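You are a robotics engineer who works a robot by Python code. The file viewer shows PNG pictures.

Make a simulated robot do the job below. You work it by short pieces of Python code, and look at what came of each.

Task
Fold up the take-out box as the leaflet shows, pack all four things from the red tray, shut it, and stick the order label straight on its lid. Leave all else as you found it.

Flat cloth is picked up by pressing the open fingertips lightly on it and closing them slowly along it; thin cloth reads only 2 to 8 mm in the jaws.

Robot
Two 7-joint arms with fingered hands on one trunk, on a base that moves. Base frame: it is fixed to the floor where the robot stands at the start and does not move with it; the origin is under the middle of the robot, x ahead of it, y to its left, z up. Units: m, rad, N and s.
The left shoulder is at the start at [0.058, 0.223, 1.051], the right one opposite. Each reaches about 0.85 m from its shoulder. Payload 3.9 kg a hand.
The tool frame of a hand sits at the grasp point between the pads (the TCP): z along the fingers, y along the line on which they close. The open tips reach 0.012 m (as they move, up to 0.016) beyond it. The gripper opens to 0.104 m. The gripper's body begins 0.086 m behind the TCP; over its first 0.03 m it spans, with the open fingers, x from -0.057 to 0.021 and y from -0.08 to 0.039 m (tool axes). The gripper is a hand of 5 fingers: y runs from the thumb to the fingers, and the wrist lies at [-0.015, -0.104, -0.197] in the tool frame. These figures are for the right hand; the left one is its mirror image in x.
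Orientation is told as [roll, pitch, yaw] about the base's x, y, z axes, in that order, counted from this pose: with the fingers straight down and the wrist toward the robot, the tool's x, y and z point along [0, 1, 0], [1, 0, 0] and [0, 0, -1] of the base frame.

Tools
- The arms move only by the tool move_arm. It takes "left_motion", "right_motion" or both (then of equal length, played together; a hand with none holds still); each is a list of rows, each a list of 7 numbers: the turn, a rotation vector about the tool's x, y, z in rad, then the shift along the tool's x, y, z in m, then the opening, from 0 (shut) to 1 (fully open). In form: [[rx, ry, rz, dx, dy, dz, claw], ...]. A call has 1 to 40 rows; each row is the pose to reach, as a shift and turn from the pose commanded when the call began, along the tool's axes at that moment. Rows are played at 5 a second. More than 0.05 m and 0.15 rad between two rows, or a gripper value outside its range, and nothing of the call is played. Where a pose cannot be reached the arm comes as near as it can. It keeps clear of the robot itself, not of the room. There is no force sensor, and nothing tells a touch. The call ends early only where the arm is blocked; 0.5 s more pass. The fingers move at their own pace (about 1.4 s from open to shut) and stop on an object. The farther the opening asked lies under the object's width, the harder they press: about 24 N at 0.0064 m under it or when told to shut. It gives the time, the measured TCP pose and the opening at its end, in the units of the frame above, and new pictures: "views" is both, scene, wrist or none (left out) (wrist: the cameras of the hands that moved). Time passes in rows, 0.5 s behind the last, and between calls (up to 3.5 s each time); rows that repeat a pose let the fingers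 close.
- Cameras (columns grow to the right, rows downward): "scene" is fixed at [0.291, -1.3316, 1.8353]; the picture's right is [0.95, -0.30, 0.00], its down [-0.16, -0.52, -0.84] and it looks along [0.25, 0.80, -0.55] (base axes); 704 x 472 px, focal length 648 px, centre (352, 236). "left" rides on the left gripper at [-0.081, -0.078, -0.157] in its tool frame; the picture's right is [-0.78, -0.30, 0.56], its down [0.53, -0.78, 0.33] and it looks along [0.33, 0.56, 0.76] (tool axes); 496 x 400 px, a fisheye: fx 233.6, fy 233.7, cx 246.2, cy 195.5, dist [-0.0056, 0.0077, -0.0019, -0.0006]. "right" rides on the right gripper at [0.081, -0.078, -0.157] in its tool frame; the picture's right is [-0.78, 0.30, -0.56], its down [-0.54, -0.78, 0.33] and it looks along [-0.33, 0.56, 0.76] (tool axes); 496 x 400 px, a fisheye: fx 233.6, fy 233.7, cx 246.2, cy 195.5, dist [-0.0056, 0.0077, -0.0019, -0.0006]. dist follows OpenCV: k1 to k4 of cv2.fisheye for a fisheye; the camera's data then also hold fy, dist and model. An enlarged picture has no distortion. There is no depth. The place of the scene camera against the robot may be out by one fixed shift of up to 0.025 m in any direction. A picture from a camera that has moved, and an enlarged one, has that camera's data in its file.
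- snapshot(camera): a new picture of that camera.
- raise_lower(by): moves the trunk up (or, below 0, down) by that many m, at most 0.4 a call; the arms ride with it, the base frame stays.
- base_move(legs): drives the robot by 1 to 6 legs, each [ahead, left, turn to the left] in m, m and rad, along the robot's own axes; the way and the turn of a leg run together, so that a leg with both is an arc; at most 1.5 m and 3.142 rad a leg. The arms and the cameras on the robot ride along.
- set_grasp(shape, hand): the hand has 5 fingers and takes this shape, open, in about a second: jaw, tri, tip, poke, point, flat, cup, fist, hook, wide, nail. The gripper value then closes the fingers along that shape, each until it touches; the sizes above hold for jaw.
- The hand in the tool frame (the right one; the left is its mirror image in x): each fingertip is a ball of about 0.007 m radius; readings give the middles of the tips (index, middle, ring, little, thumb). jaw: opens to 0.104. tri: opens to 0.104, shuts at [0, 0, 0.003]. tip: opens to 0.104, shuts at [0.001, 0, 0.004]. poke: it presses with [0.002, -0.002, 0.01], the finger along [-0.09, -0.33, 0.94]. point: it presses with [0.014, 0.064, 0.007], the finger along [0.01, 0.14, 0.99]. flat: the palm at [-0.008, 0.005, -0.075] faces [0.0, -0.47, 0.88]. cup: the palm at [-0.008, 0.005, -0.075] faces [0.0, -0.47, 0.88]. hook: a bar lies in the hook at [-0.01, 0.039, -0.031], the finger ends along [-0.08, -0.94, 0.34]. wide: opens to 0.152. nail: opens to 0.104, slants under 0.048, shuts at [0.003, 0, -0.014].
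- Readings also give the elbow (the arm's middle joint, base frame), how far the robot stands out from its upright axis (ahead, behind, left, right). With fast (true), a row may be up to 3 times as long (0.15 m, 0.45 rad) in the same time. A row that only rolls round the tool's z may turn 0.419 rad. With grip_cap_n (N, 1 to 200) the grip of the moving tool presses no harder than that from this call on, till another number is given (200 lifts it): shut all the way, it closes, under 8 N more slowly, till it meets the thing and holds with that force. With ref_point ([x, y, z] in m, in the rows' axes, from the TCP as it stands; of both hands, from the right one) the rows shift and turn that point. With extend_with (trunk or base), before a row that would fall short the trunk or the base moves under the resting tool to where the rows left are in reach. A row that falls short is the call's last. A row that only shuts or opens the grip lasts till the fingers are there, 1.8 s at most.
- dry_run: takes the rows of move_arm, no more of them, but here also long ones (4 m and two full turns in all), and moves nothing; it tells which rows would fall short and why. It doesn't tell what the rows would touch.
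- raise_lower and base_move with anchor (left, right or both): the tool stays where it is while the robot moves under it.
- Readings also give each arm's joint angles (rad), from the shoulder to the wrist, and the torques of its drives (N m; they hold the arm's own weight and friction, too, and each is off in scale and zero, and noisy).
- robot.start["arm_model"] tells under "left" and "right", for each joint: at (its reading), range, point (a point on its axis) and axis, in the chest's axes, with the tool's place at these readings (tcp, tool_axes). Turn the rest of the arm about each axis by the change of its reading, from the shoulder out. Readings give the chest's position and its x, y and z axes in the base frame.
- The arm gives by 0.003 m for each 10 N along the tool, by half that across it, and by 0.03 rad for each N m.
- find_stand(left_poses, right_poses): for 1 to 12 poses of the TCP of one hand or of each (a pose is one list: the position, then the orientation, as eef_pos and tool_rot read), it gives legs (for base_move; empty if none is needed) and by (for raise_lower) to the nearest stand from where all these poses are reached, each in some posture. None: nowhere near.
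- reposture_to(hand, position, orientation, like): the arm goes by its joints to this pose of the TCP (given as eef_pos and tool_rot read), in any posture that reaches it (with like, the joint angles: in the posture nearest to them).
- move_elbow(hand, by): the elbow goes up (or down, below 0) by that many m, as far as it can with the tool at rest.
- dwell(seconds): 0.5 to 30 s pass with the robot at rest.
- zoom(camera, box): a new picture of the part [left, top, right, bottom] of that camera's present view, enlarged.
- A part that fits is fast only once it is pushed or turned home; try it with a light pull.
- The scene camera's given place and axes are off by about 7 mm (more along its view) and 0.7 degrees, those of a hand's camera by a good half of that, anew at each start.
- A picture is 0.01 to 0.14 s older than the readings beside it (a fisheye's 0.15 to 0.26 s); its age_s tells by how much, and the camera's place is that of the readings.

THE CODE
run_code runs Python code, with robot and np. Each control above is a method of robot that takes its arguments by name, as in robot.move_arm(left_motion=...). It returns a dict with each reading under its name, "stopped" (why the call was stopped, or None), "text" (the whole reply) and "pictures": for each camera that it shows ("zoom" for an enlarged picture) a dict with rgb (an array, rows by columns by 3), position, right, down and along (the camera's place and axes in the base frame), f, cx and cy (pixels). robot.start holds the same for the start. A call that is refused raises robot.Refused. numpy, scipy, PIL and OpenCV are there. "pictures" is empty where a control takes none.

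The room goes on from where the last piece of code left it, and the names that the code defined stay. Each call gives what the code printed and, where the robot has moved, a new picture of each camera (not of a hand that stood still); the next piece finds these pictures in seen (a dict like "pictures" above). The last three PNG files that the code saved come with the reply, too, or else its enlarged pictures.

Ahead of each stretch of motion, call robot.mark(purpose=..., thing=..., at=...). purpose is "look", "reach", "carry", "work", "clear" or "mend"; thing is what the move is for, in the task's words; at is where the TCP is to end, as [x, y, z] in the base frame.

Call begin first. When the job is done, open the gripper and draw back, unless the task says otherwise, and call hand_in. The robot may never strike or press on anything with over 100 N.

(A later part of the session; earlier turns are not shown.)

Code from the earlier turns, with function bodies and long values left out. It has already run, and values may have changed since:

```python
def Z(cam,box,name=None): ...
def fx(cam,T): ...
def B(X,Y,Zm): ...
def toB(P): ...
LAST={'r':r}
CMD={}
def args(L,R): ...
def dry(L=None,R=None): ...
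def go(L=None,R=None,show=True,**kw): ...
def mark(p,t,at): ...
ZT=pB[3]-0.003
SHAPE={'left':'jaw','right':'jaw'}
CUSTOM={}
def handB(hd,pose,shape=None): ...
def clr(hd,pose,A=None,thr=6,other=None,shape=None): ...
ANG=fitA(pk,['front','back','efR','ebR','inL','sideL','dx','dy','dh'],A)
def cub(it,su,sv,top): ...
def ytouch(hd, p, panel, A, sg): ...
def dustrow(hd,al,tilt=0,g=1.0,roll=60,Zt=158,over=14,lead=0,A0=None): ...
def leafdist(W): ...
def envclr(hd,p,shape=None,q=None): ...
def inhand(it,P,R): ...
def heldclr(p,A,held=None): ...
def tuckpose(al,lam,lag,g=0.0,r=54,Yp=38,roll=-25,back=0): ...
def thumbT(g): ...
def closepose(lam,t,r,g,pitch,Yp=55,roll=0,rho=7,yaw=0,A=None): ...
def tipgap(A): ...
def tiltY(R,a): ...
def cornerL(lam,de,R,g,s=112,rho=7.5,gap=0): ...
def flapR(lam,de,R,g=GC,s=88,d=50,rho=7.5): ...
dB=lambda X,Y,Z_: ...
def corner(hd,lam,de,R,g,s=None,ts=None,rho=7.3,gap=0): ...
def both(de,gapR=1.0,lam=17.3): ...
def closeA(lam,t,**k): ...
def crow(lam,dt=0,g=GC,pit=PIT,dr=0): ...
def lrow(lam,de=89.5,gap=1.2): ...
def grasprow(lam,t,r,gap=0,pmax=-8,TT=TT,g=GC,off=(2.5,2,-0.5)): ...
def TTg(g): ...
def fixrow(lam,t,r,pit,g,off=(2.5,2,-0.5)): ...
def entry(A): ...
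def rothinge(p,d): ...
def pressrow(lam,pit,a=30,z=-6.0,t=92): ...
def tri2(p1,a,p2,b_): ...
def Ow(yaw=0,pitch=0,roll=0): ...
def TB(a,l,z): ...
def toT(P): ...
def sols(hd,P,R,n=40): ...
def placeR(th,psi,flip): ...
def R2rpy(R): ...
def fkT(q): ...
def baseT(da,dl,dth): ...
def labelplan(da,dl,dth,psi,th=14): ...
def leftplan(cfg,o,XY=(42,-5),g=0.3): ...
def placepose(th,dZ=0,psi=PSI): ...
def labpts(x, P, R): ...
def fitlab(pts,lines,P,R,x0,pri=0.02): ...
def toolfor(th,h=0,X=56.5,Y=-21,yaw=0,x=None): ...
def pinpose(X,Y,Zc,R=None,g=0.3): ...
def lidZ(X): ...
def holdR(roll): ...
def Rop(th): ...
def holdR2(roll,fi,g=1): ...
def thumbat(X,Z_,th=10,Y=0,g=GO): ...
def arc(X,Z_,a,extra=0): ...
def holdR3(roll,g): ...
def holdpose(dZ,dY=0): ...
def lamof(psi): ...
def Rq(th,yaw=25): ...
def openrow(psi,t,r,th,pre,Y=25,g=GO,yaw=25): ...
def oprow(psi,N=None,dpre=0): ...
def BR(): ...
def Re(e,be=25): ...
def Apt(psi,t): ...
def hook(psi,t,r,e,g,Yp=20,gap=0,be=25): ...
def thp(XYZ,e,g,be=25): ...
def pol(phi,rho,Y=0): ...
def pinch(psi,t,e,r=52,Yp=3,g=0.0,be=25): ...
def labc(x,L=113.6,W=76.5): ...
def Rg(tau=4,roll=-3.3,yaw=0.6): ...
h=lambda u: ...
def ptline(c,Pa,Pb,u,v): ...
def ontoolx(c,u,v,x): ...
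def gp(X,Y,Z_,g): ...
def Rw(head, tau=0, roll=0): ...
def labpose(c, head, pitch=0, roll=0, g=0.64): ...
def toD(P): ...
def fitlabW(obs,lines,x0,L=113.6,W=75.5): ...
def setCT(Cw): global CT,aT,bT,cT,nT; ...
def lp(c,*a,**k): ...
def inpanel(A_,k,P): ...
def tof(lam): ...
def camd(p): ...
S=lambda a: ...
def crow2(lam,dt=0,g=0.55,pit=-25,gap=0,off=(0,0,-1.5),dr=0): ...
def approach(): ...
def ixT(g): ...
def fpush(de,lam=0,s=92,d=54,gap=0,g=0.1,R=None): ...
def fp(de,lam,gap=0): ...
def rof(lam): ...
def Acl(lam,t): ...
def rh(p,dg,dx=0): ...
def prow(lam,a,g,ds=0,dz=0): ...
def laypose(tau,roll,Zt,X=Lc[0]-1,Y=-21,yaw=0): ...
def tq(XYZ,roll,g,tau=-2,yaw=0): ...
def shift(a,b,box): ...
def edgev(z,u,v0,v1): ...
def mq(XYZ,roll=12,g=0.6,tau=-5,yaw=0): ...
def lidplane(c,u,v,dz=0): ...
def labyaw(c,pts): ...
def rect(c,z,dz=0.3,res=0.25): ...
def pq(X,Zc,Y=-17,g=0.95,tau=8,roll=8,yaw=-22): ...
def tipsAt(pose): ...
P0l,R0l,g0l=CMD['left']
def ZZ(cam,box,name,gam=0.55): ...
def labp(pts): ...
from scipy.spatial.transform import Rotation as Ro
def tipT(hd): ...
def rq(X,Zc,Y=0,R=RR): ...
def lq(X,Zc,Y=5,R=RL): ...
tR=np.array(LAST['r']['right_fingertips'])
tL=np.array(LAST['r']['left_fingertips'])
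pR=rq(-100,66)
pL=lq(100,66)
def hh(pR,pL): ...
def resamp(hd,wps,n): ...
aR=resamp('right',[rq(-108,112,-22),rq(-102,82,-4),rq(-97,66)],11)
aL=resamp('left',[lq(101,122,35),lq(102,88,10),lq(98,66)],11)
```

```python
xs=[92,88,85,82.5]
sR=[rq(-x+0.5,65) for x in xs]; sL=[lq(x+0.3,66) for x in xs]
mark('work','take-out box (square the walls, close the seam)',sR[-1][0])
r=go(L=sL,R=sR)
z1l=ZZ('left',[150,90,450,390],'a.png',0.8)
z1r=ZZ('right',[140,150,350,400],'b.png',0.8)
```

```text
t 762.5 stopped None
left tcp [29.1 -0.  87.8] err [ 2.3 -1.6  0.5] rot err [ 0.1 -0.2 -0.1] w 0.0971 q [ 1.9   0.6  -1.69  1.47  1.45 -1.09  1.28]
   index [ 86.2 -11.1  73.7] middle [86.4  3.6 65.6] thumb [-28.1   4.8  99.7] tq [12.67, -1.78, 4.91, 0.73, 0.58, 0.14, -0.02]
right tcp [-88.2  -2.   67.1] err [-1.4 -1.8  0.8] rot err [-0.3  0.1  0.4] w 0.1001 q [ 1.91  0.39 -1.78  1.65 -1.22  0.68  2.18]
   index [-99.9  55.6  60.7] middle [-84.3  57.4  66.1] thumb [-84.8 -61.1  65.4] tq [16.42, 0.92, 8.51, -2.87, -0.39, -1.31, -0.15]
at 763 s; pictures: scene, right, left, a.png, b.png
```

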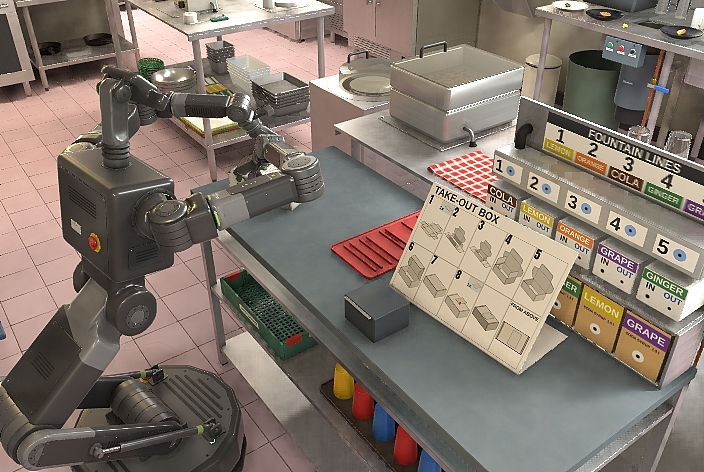

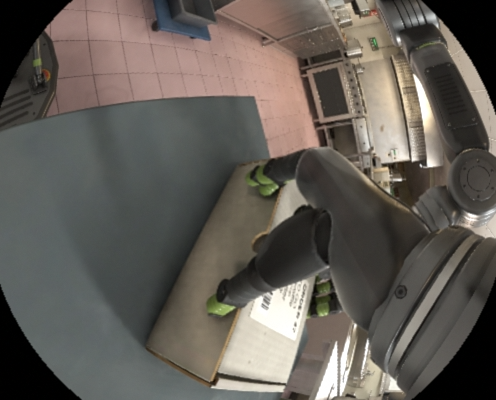

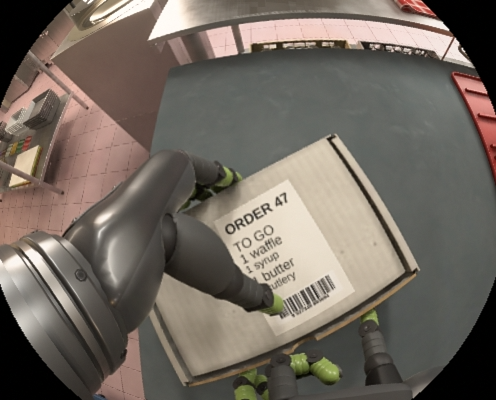

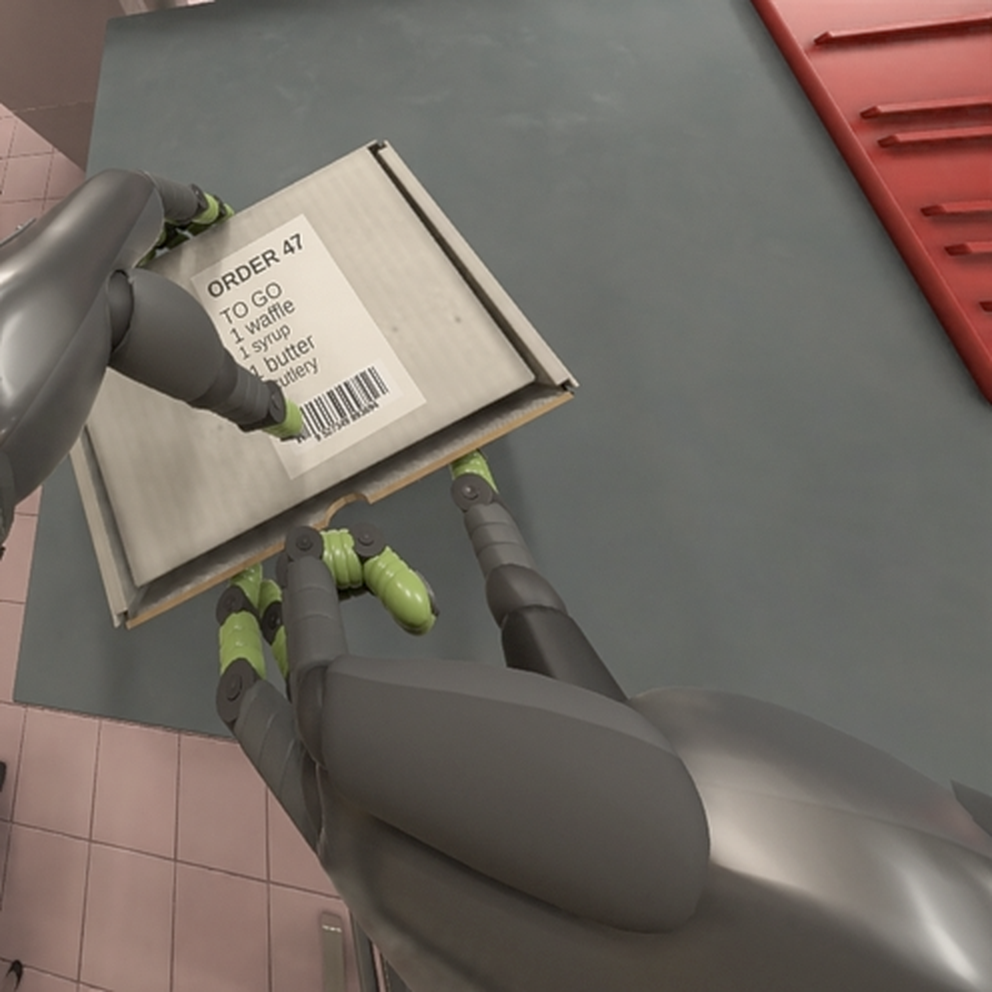

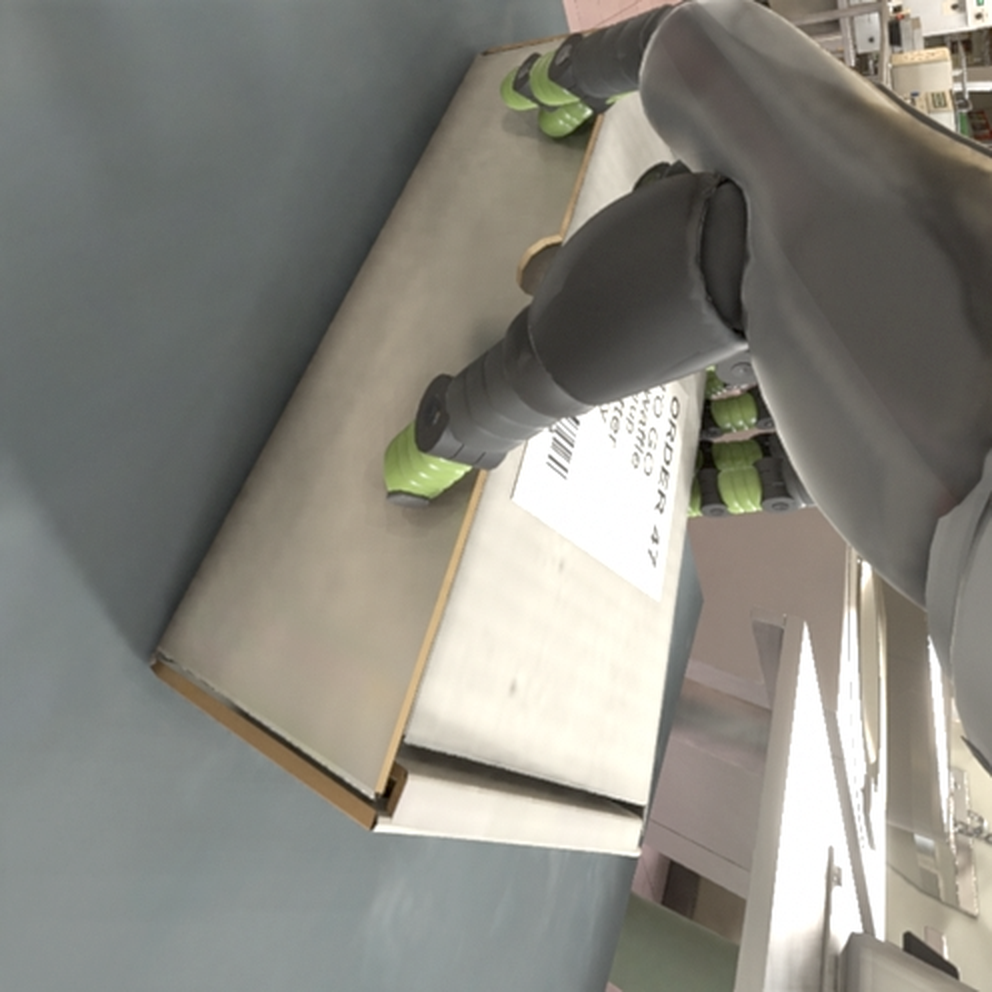

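```python
sR=[rq(-81,65),rq(-80,65)]; sL=[lq(80.3,66),lq(78,66)]
r=go(L=sL,R=sR)
z2l=ZZ('left',[150,90,450,390],'a.png',0.8)
z2r=ZZ('right',[140,150,350,400],'b.png',0.8)
```

```text
t 764.1 stopped None
left tcp [25.   1.2 88.1] err [ 3.1 -0.4  0.8] rot err [-0.  -0.1  0. ] w 0.0995 q [ 1.9   0.61 -1.69  1.49  1.44 -1.09  1.3 ]
   index [82.2 -9.8 73.9] middle [82.3  4.9 65.8] thumb [-32.2   5.8 100.1] tq [12.7, -1.68, 4.94, 1.18, 0.73, -0.04, 0.01]
right tcp [-87.   -2.5  68.6] err [-2.2 -2.3  2.3] rot err [-0.2  0.2  0.5] w 0.0998 q [ 1.9   0.39 -1.77  1.64 -1.22  0.68  2.17]
   index [-98.7  55.1  62.3] middle [-81.5  57.4  68.6] thumb [-80.7 -64.2  69.2] tq [17.04, 1.2, 8.15, -3.18, -0.53, -1.22, -0.1]
at 764 s; pictures: scene, left, a.png, b.png
```

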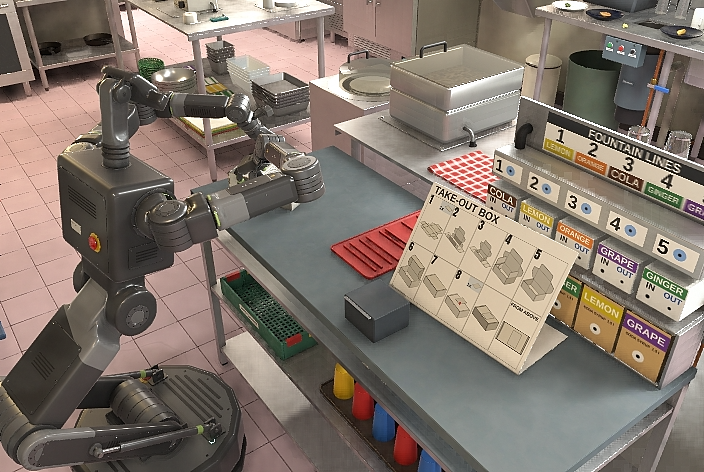

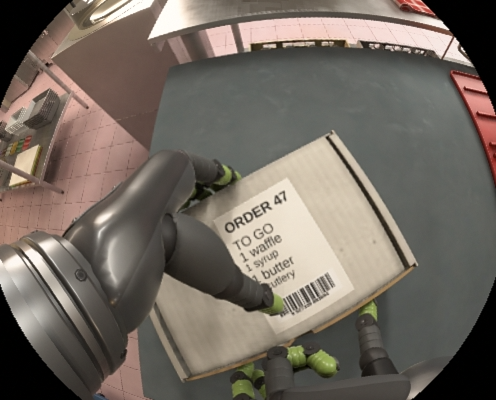

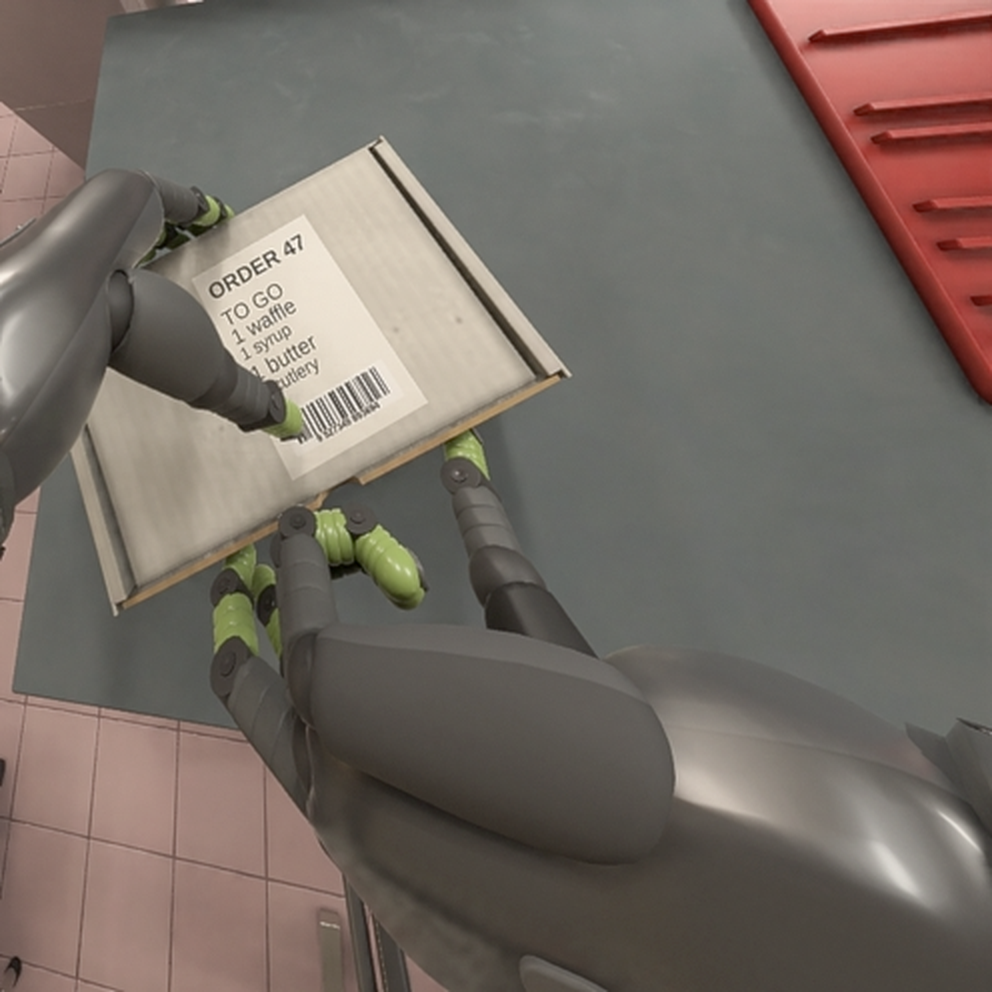

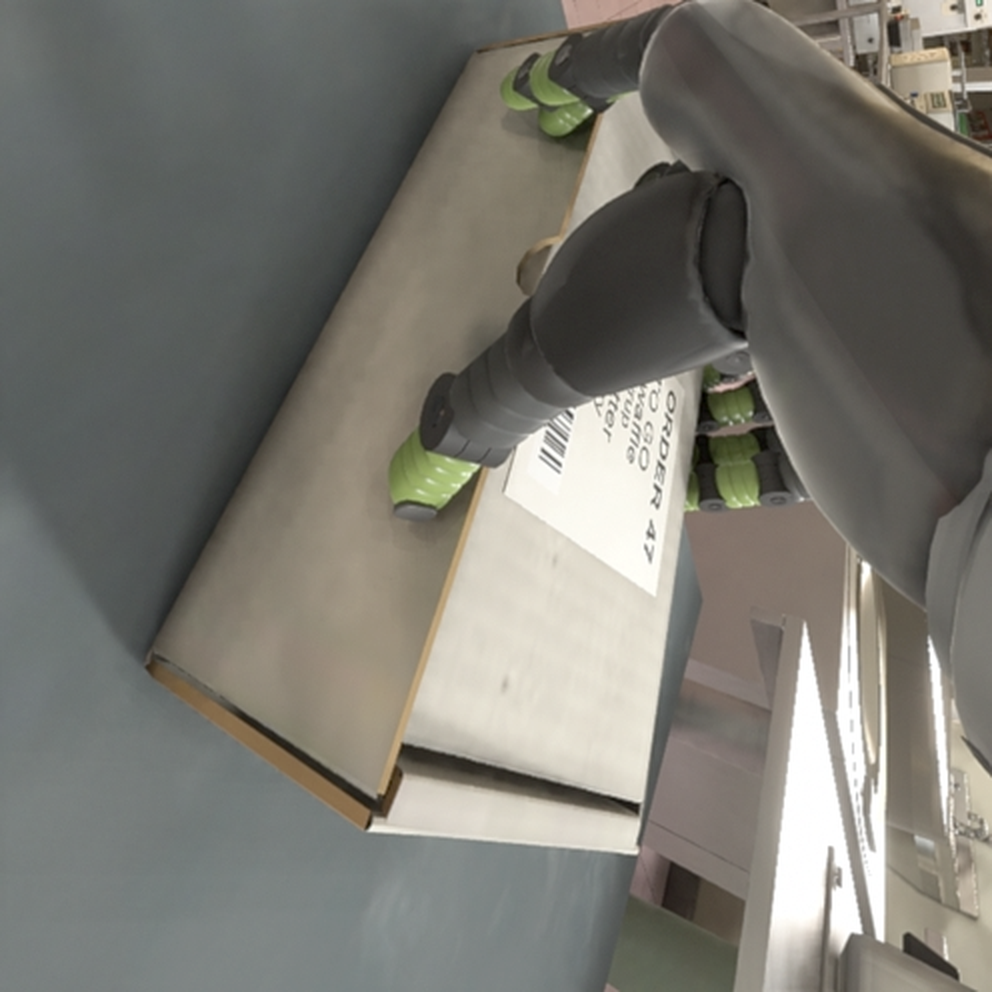

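```python
cR=[rq(-84,65),rq(-89,66),rq(-97,72),rq(-106,90,-6),rq(-114,114,-20),rq(-122,140,-42),rq(-129,165,-68),rq(-134,185,-95),rq(-138,198,-118),rq(-140,203,-130)]
Pend,Rend=B(-45,180,190),R0l
l1=[lq(83,66),lq(89,66.5),lq(98,72),lq(102,92,10),lq(99,118,28)]
def mixp(a,b,f): return (a[0]+f*(b[0]-a[0]), a[1]@Ro.from_rotvec(f*Ro.from_matrix(a[1].T@b[1]).as_rotvec()).as_matrix(),1.0)
cL=l1+[mixp(l1[-1],(Pend,Rend,1.0),f) for f in (0.2,0.44,0.68,0.88,1.0)]
t_=robot.dry_run(**args(cL,cR))['text'] if False else None
dry(L=cL,R=cR)
print([hh(a_,b_)[0] for a_,b_ in zip(cR,cL)])
print([round(np.linalg.norm(cL[i+1][0]-cL[i][0]),3) for i in range(9)])
mark('clear','take-out box',cR[-1][0])
r=go(L=cL,R=cR)
z3l=ZZ('left',[262,120,452,290],'a.png',0.8)
z3r=ZZ('right',[150,110,370,350],'b.png',0.8)
```

```text
every row is in reach
left fingertips at the last pose, as now bent (base frame): [[0.496, 0.675, 0.98], [0.486, 0.685, 0.971], [0.474, 0.697, 0.967], [0.457, 0.711, 0.978], [0.406, 0.597, 0.979]]
right fingertips at the last pose, as now bent (base frame): [[0.547, 0.379, 0.989], [0.557, 0.392, 0.996], [0.6, 0.341, 1.056], [0.605, 0.345, 1.067], [0.642, 0.306, 0.996]]
[41, 49, 61, 66, 60, 64, 101, 155, 205, 234]
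[np.float64(0.006), np.float64(0.011), np.float64(0.021), np.float64(0.032), np.float64(0.037), np.float64(0.045), np.float64(0.045), np.float64(0.037), np.float64(0.022)]
t 767.4 stopped None
left tcp [-43.3 178.8 189.7] err [ 1.7 -1.2 -0.3] rot err [ 0.1  0.1 -0.1] w 0.099 q [ 2.15  1.26 -1.61  2.08  1.41 -1.18  1.3 ]
   index [ 14.9 170.3 188.5] middle [ 17.2 185.8 180.2] thumb [-101.9  179.5  188.5] tq [7.36, -4.63, 4.62, -0.63, -0.39, 0.49, 0.01]
right tcp [-145.2 -131.8  205.7] err [-0.4 -1.6  1.4] rot err [-0.1 -0.   0.4] w 0.1009 q [ 2.12  0.77 -1.6   1.76 -0.94  1.04  2.01]
   index [-156.8  -74.2  199.3] middle [-139.6  -71.9  205.6] thumb [-139.3 -191.7  205.4] tq [13.41, -1.12, 7.52, -3.02, 0.23, -0.7, 0.1]
at 767 s; pictures: scene, right, left, a.png, b.png
```

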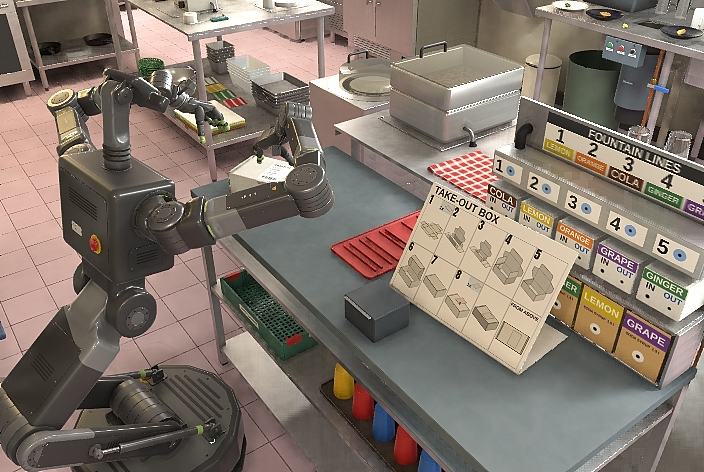

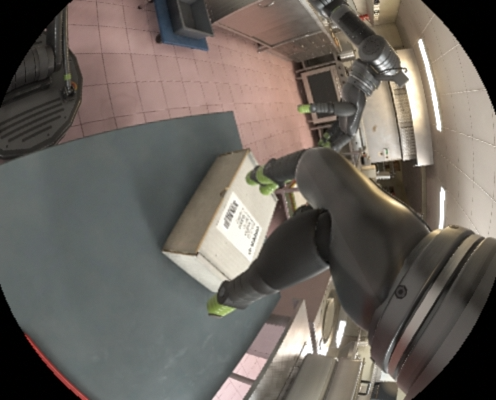

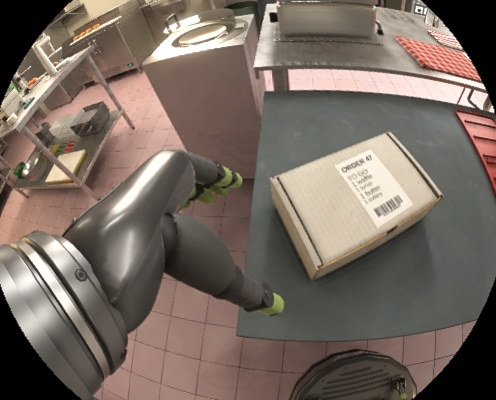

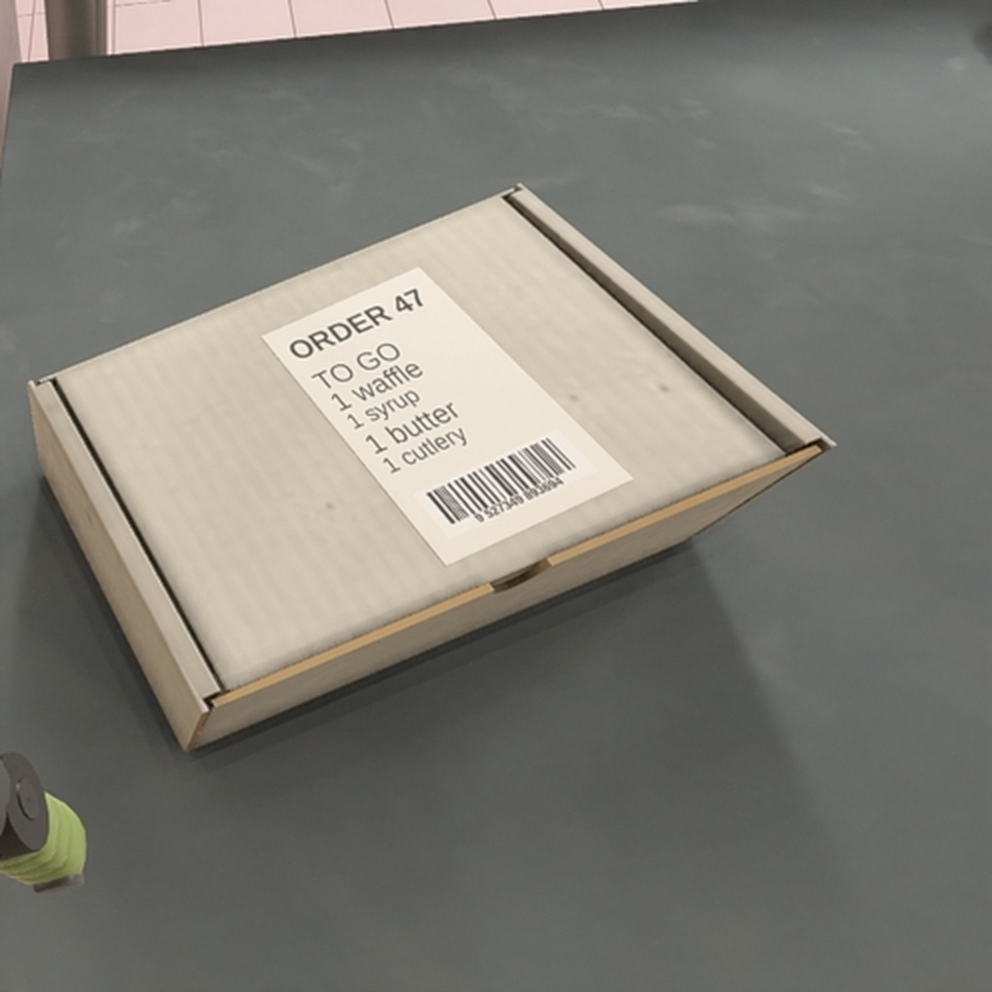

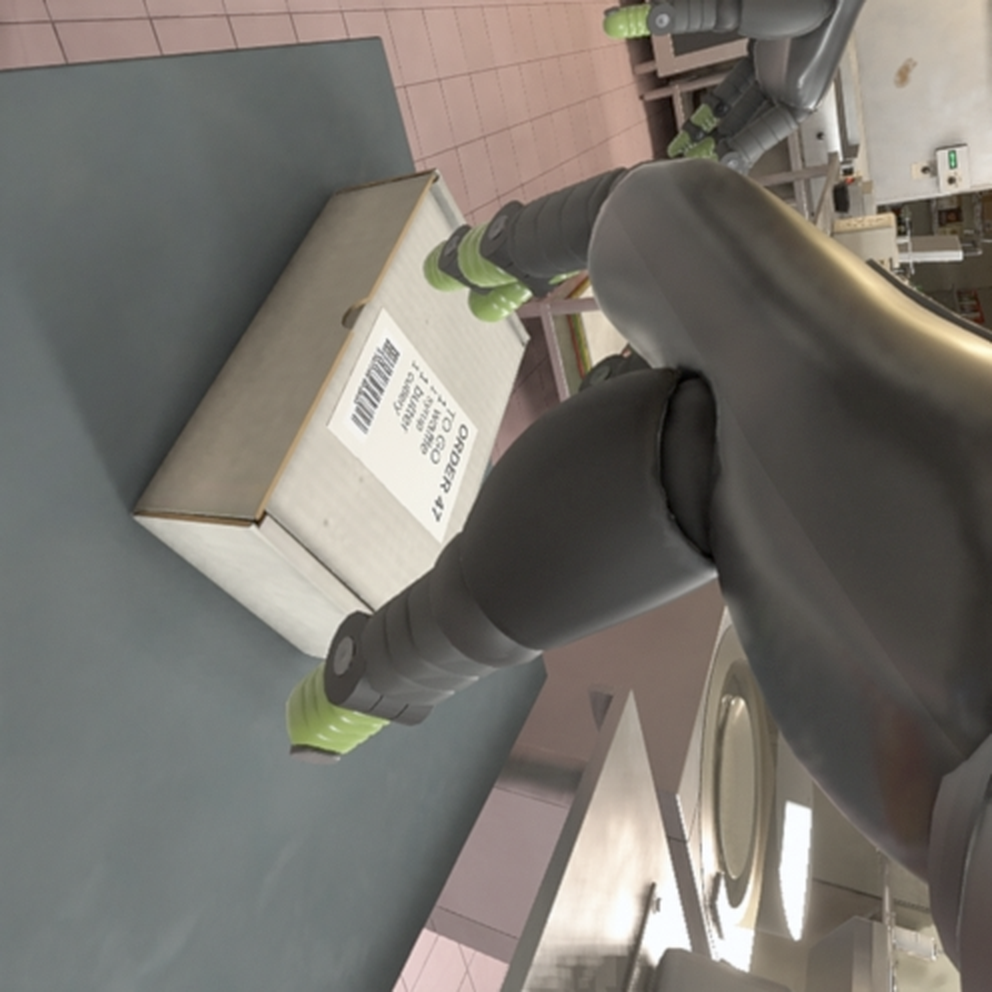

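```python
robot.dwell(seconds=3)
z4l=ZZ('left',[262,120,452,290],'a.png',0.8)
d=np.abs(z4l['rgb'].astype(int)-z3l['rgb'].astype(int)).sum(2)
print(d.mean(), (d>60).mean())
cl=fx('left',z4l)
labyaw(cl,[(263,333),(418,267),(447,564),(633,478)])
Z('scene',[190,120,350,240],'b.png')
```

```text
23.735460295265348 0.0011747203433922996
[[55.6, 20.0], [57.8, -54.5], [-59.9, 16.7], [-56.6, -58.6]] centre [ -0.8 -19.1  80.3] yaw 1.84 2.11
at 770 s; pictures: scene, a.png, b.png
```

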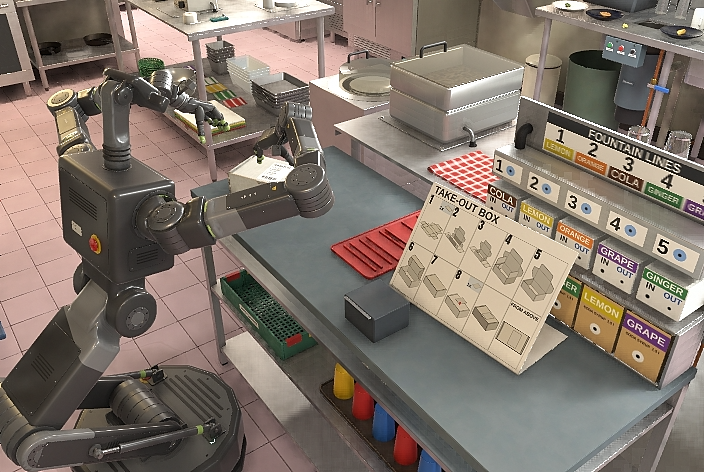

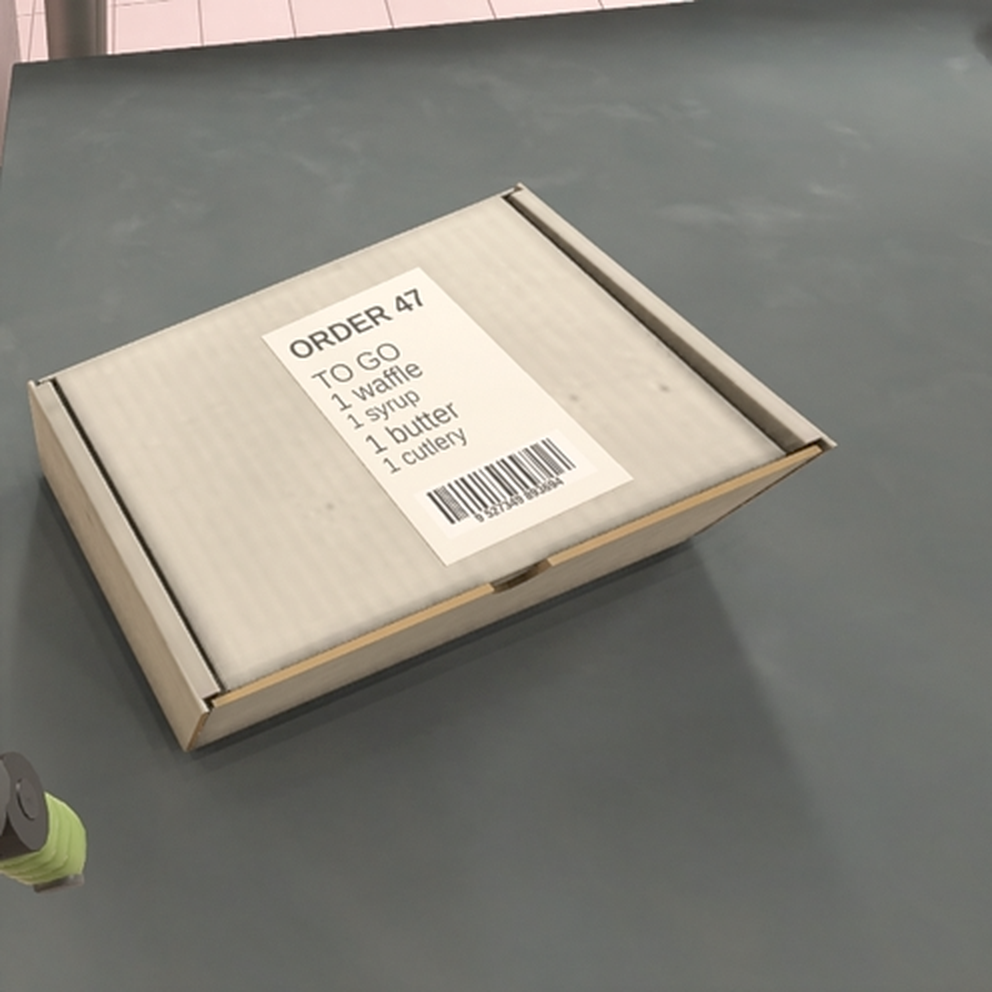

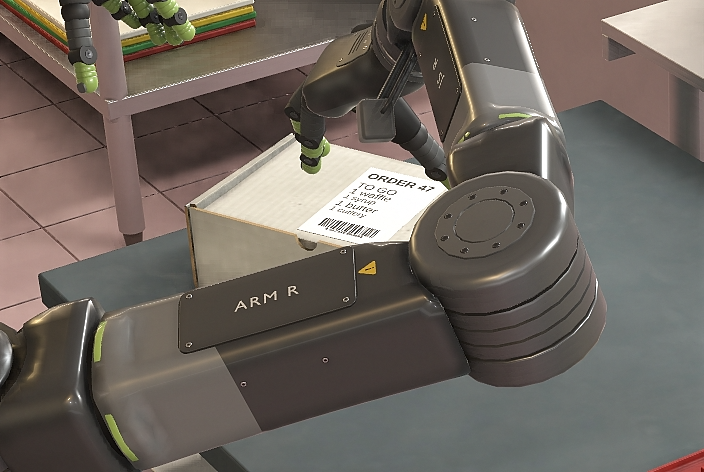

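Request:
hand_in()

```text
Handed in.
```

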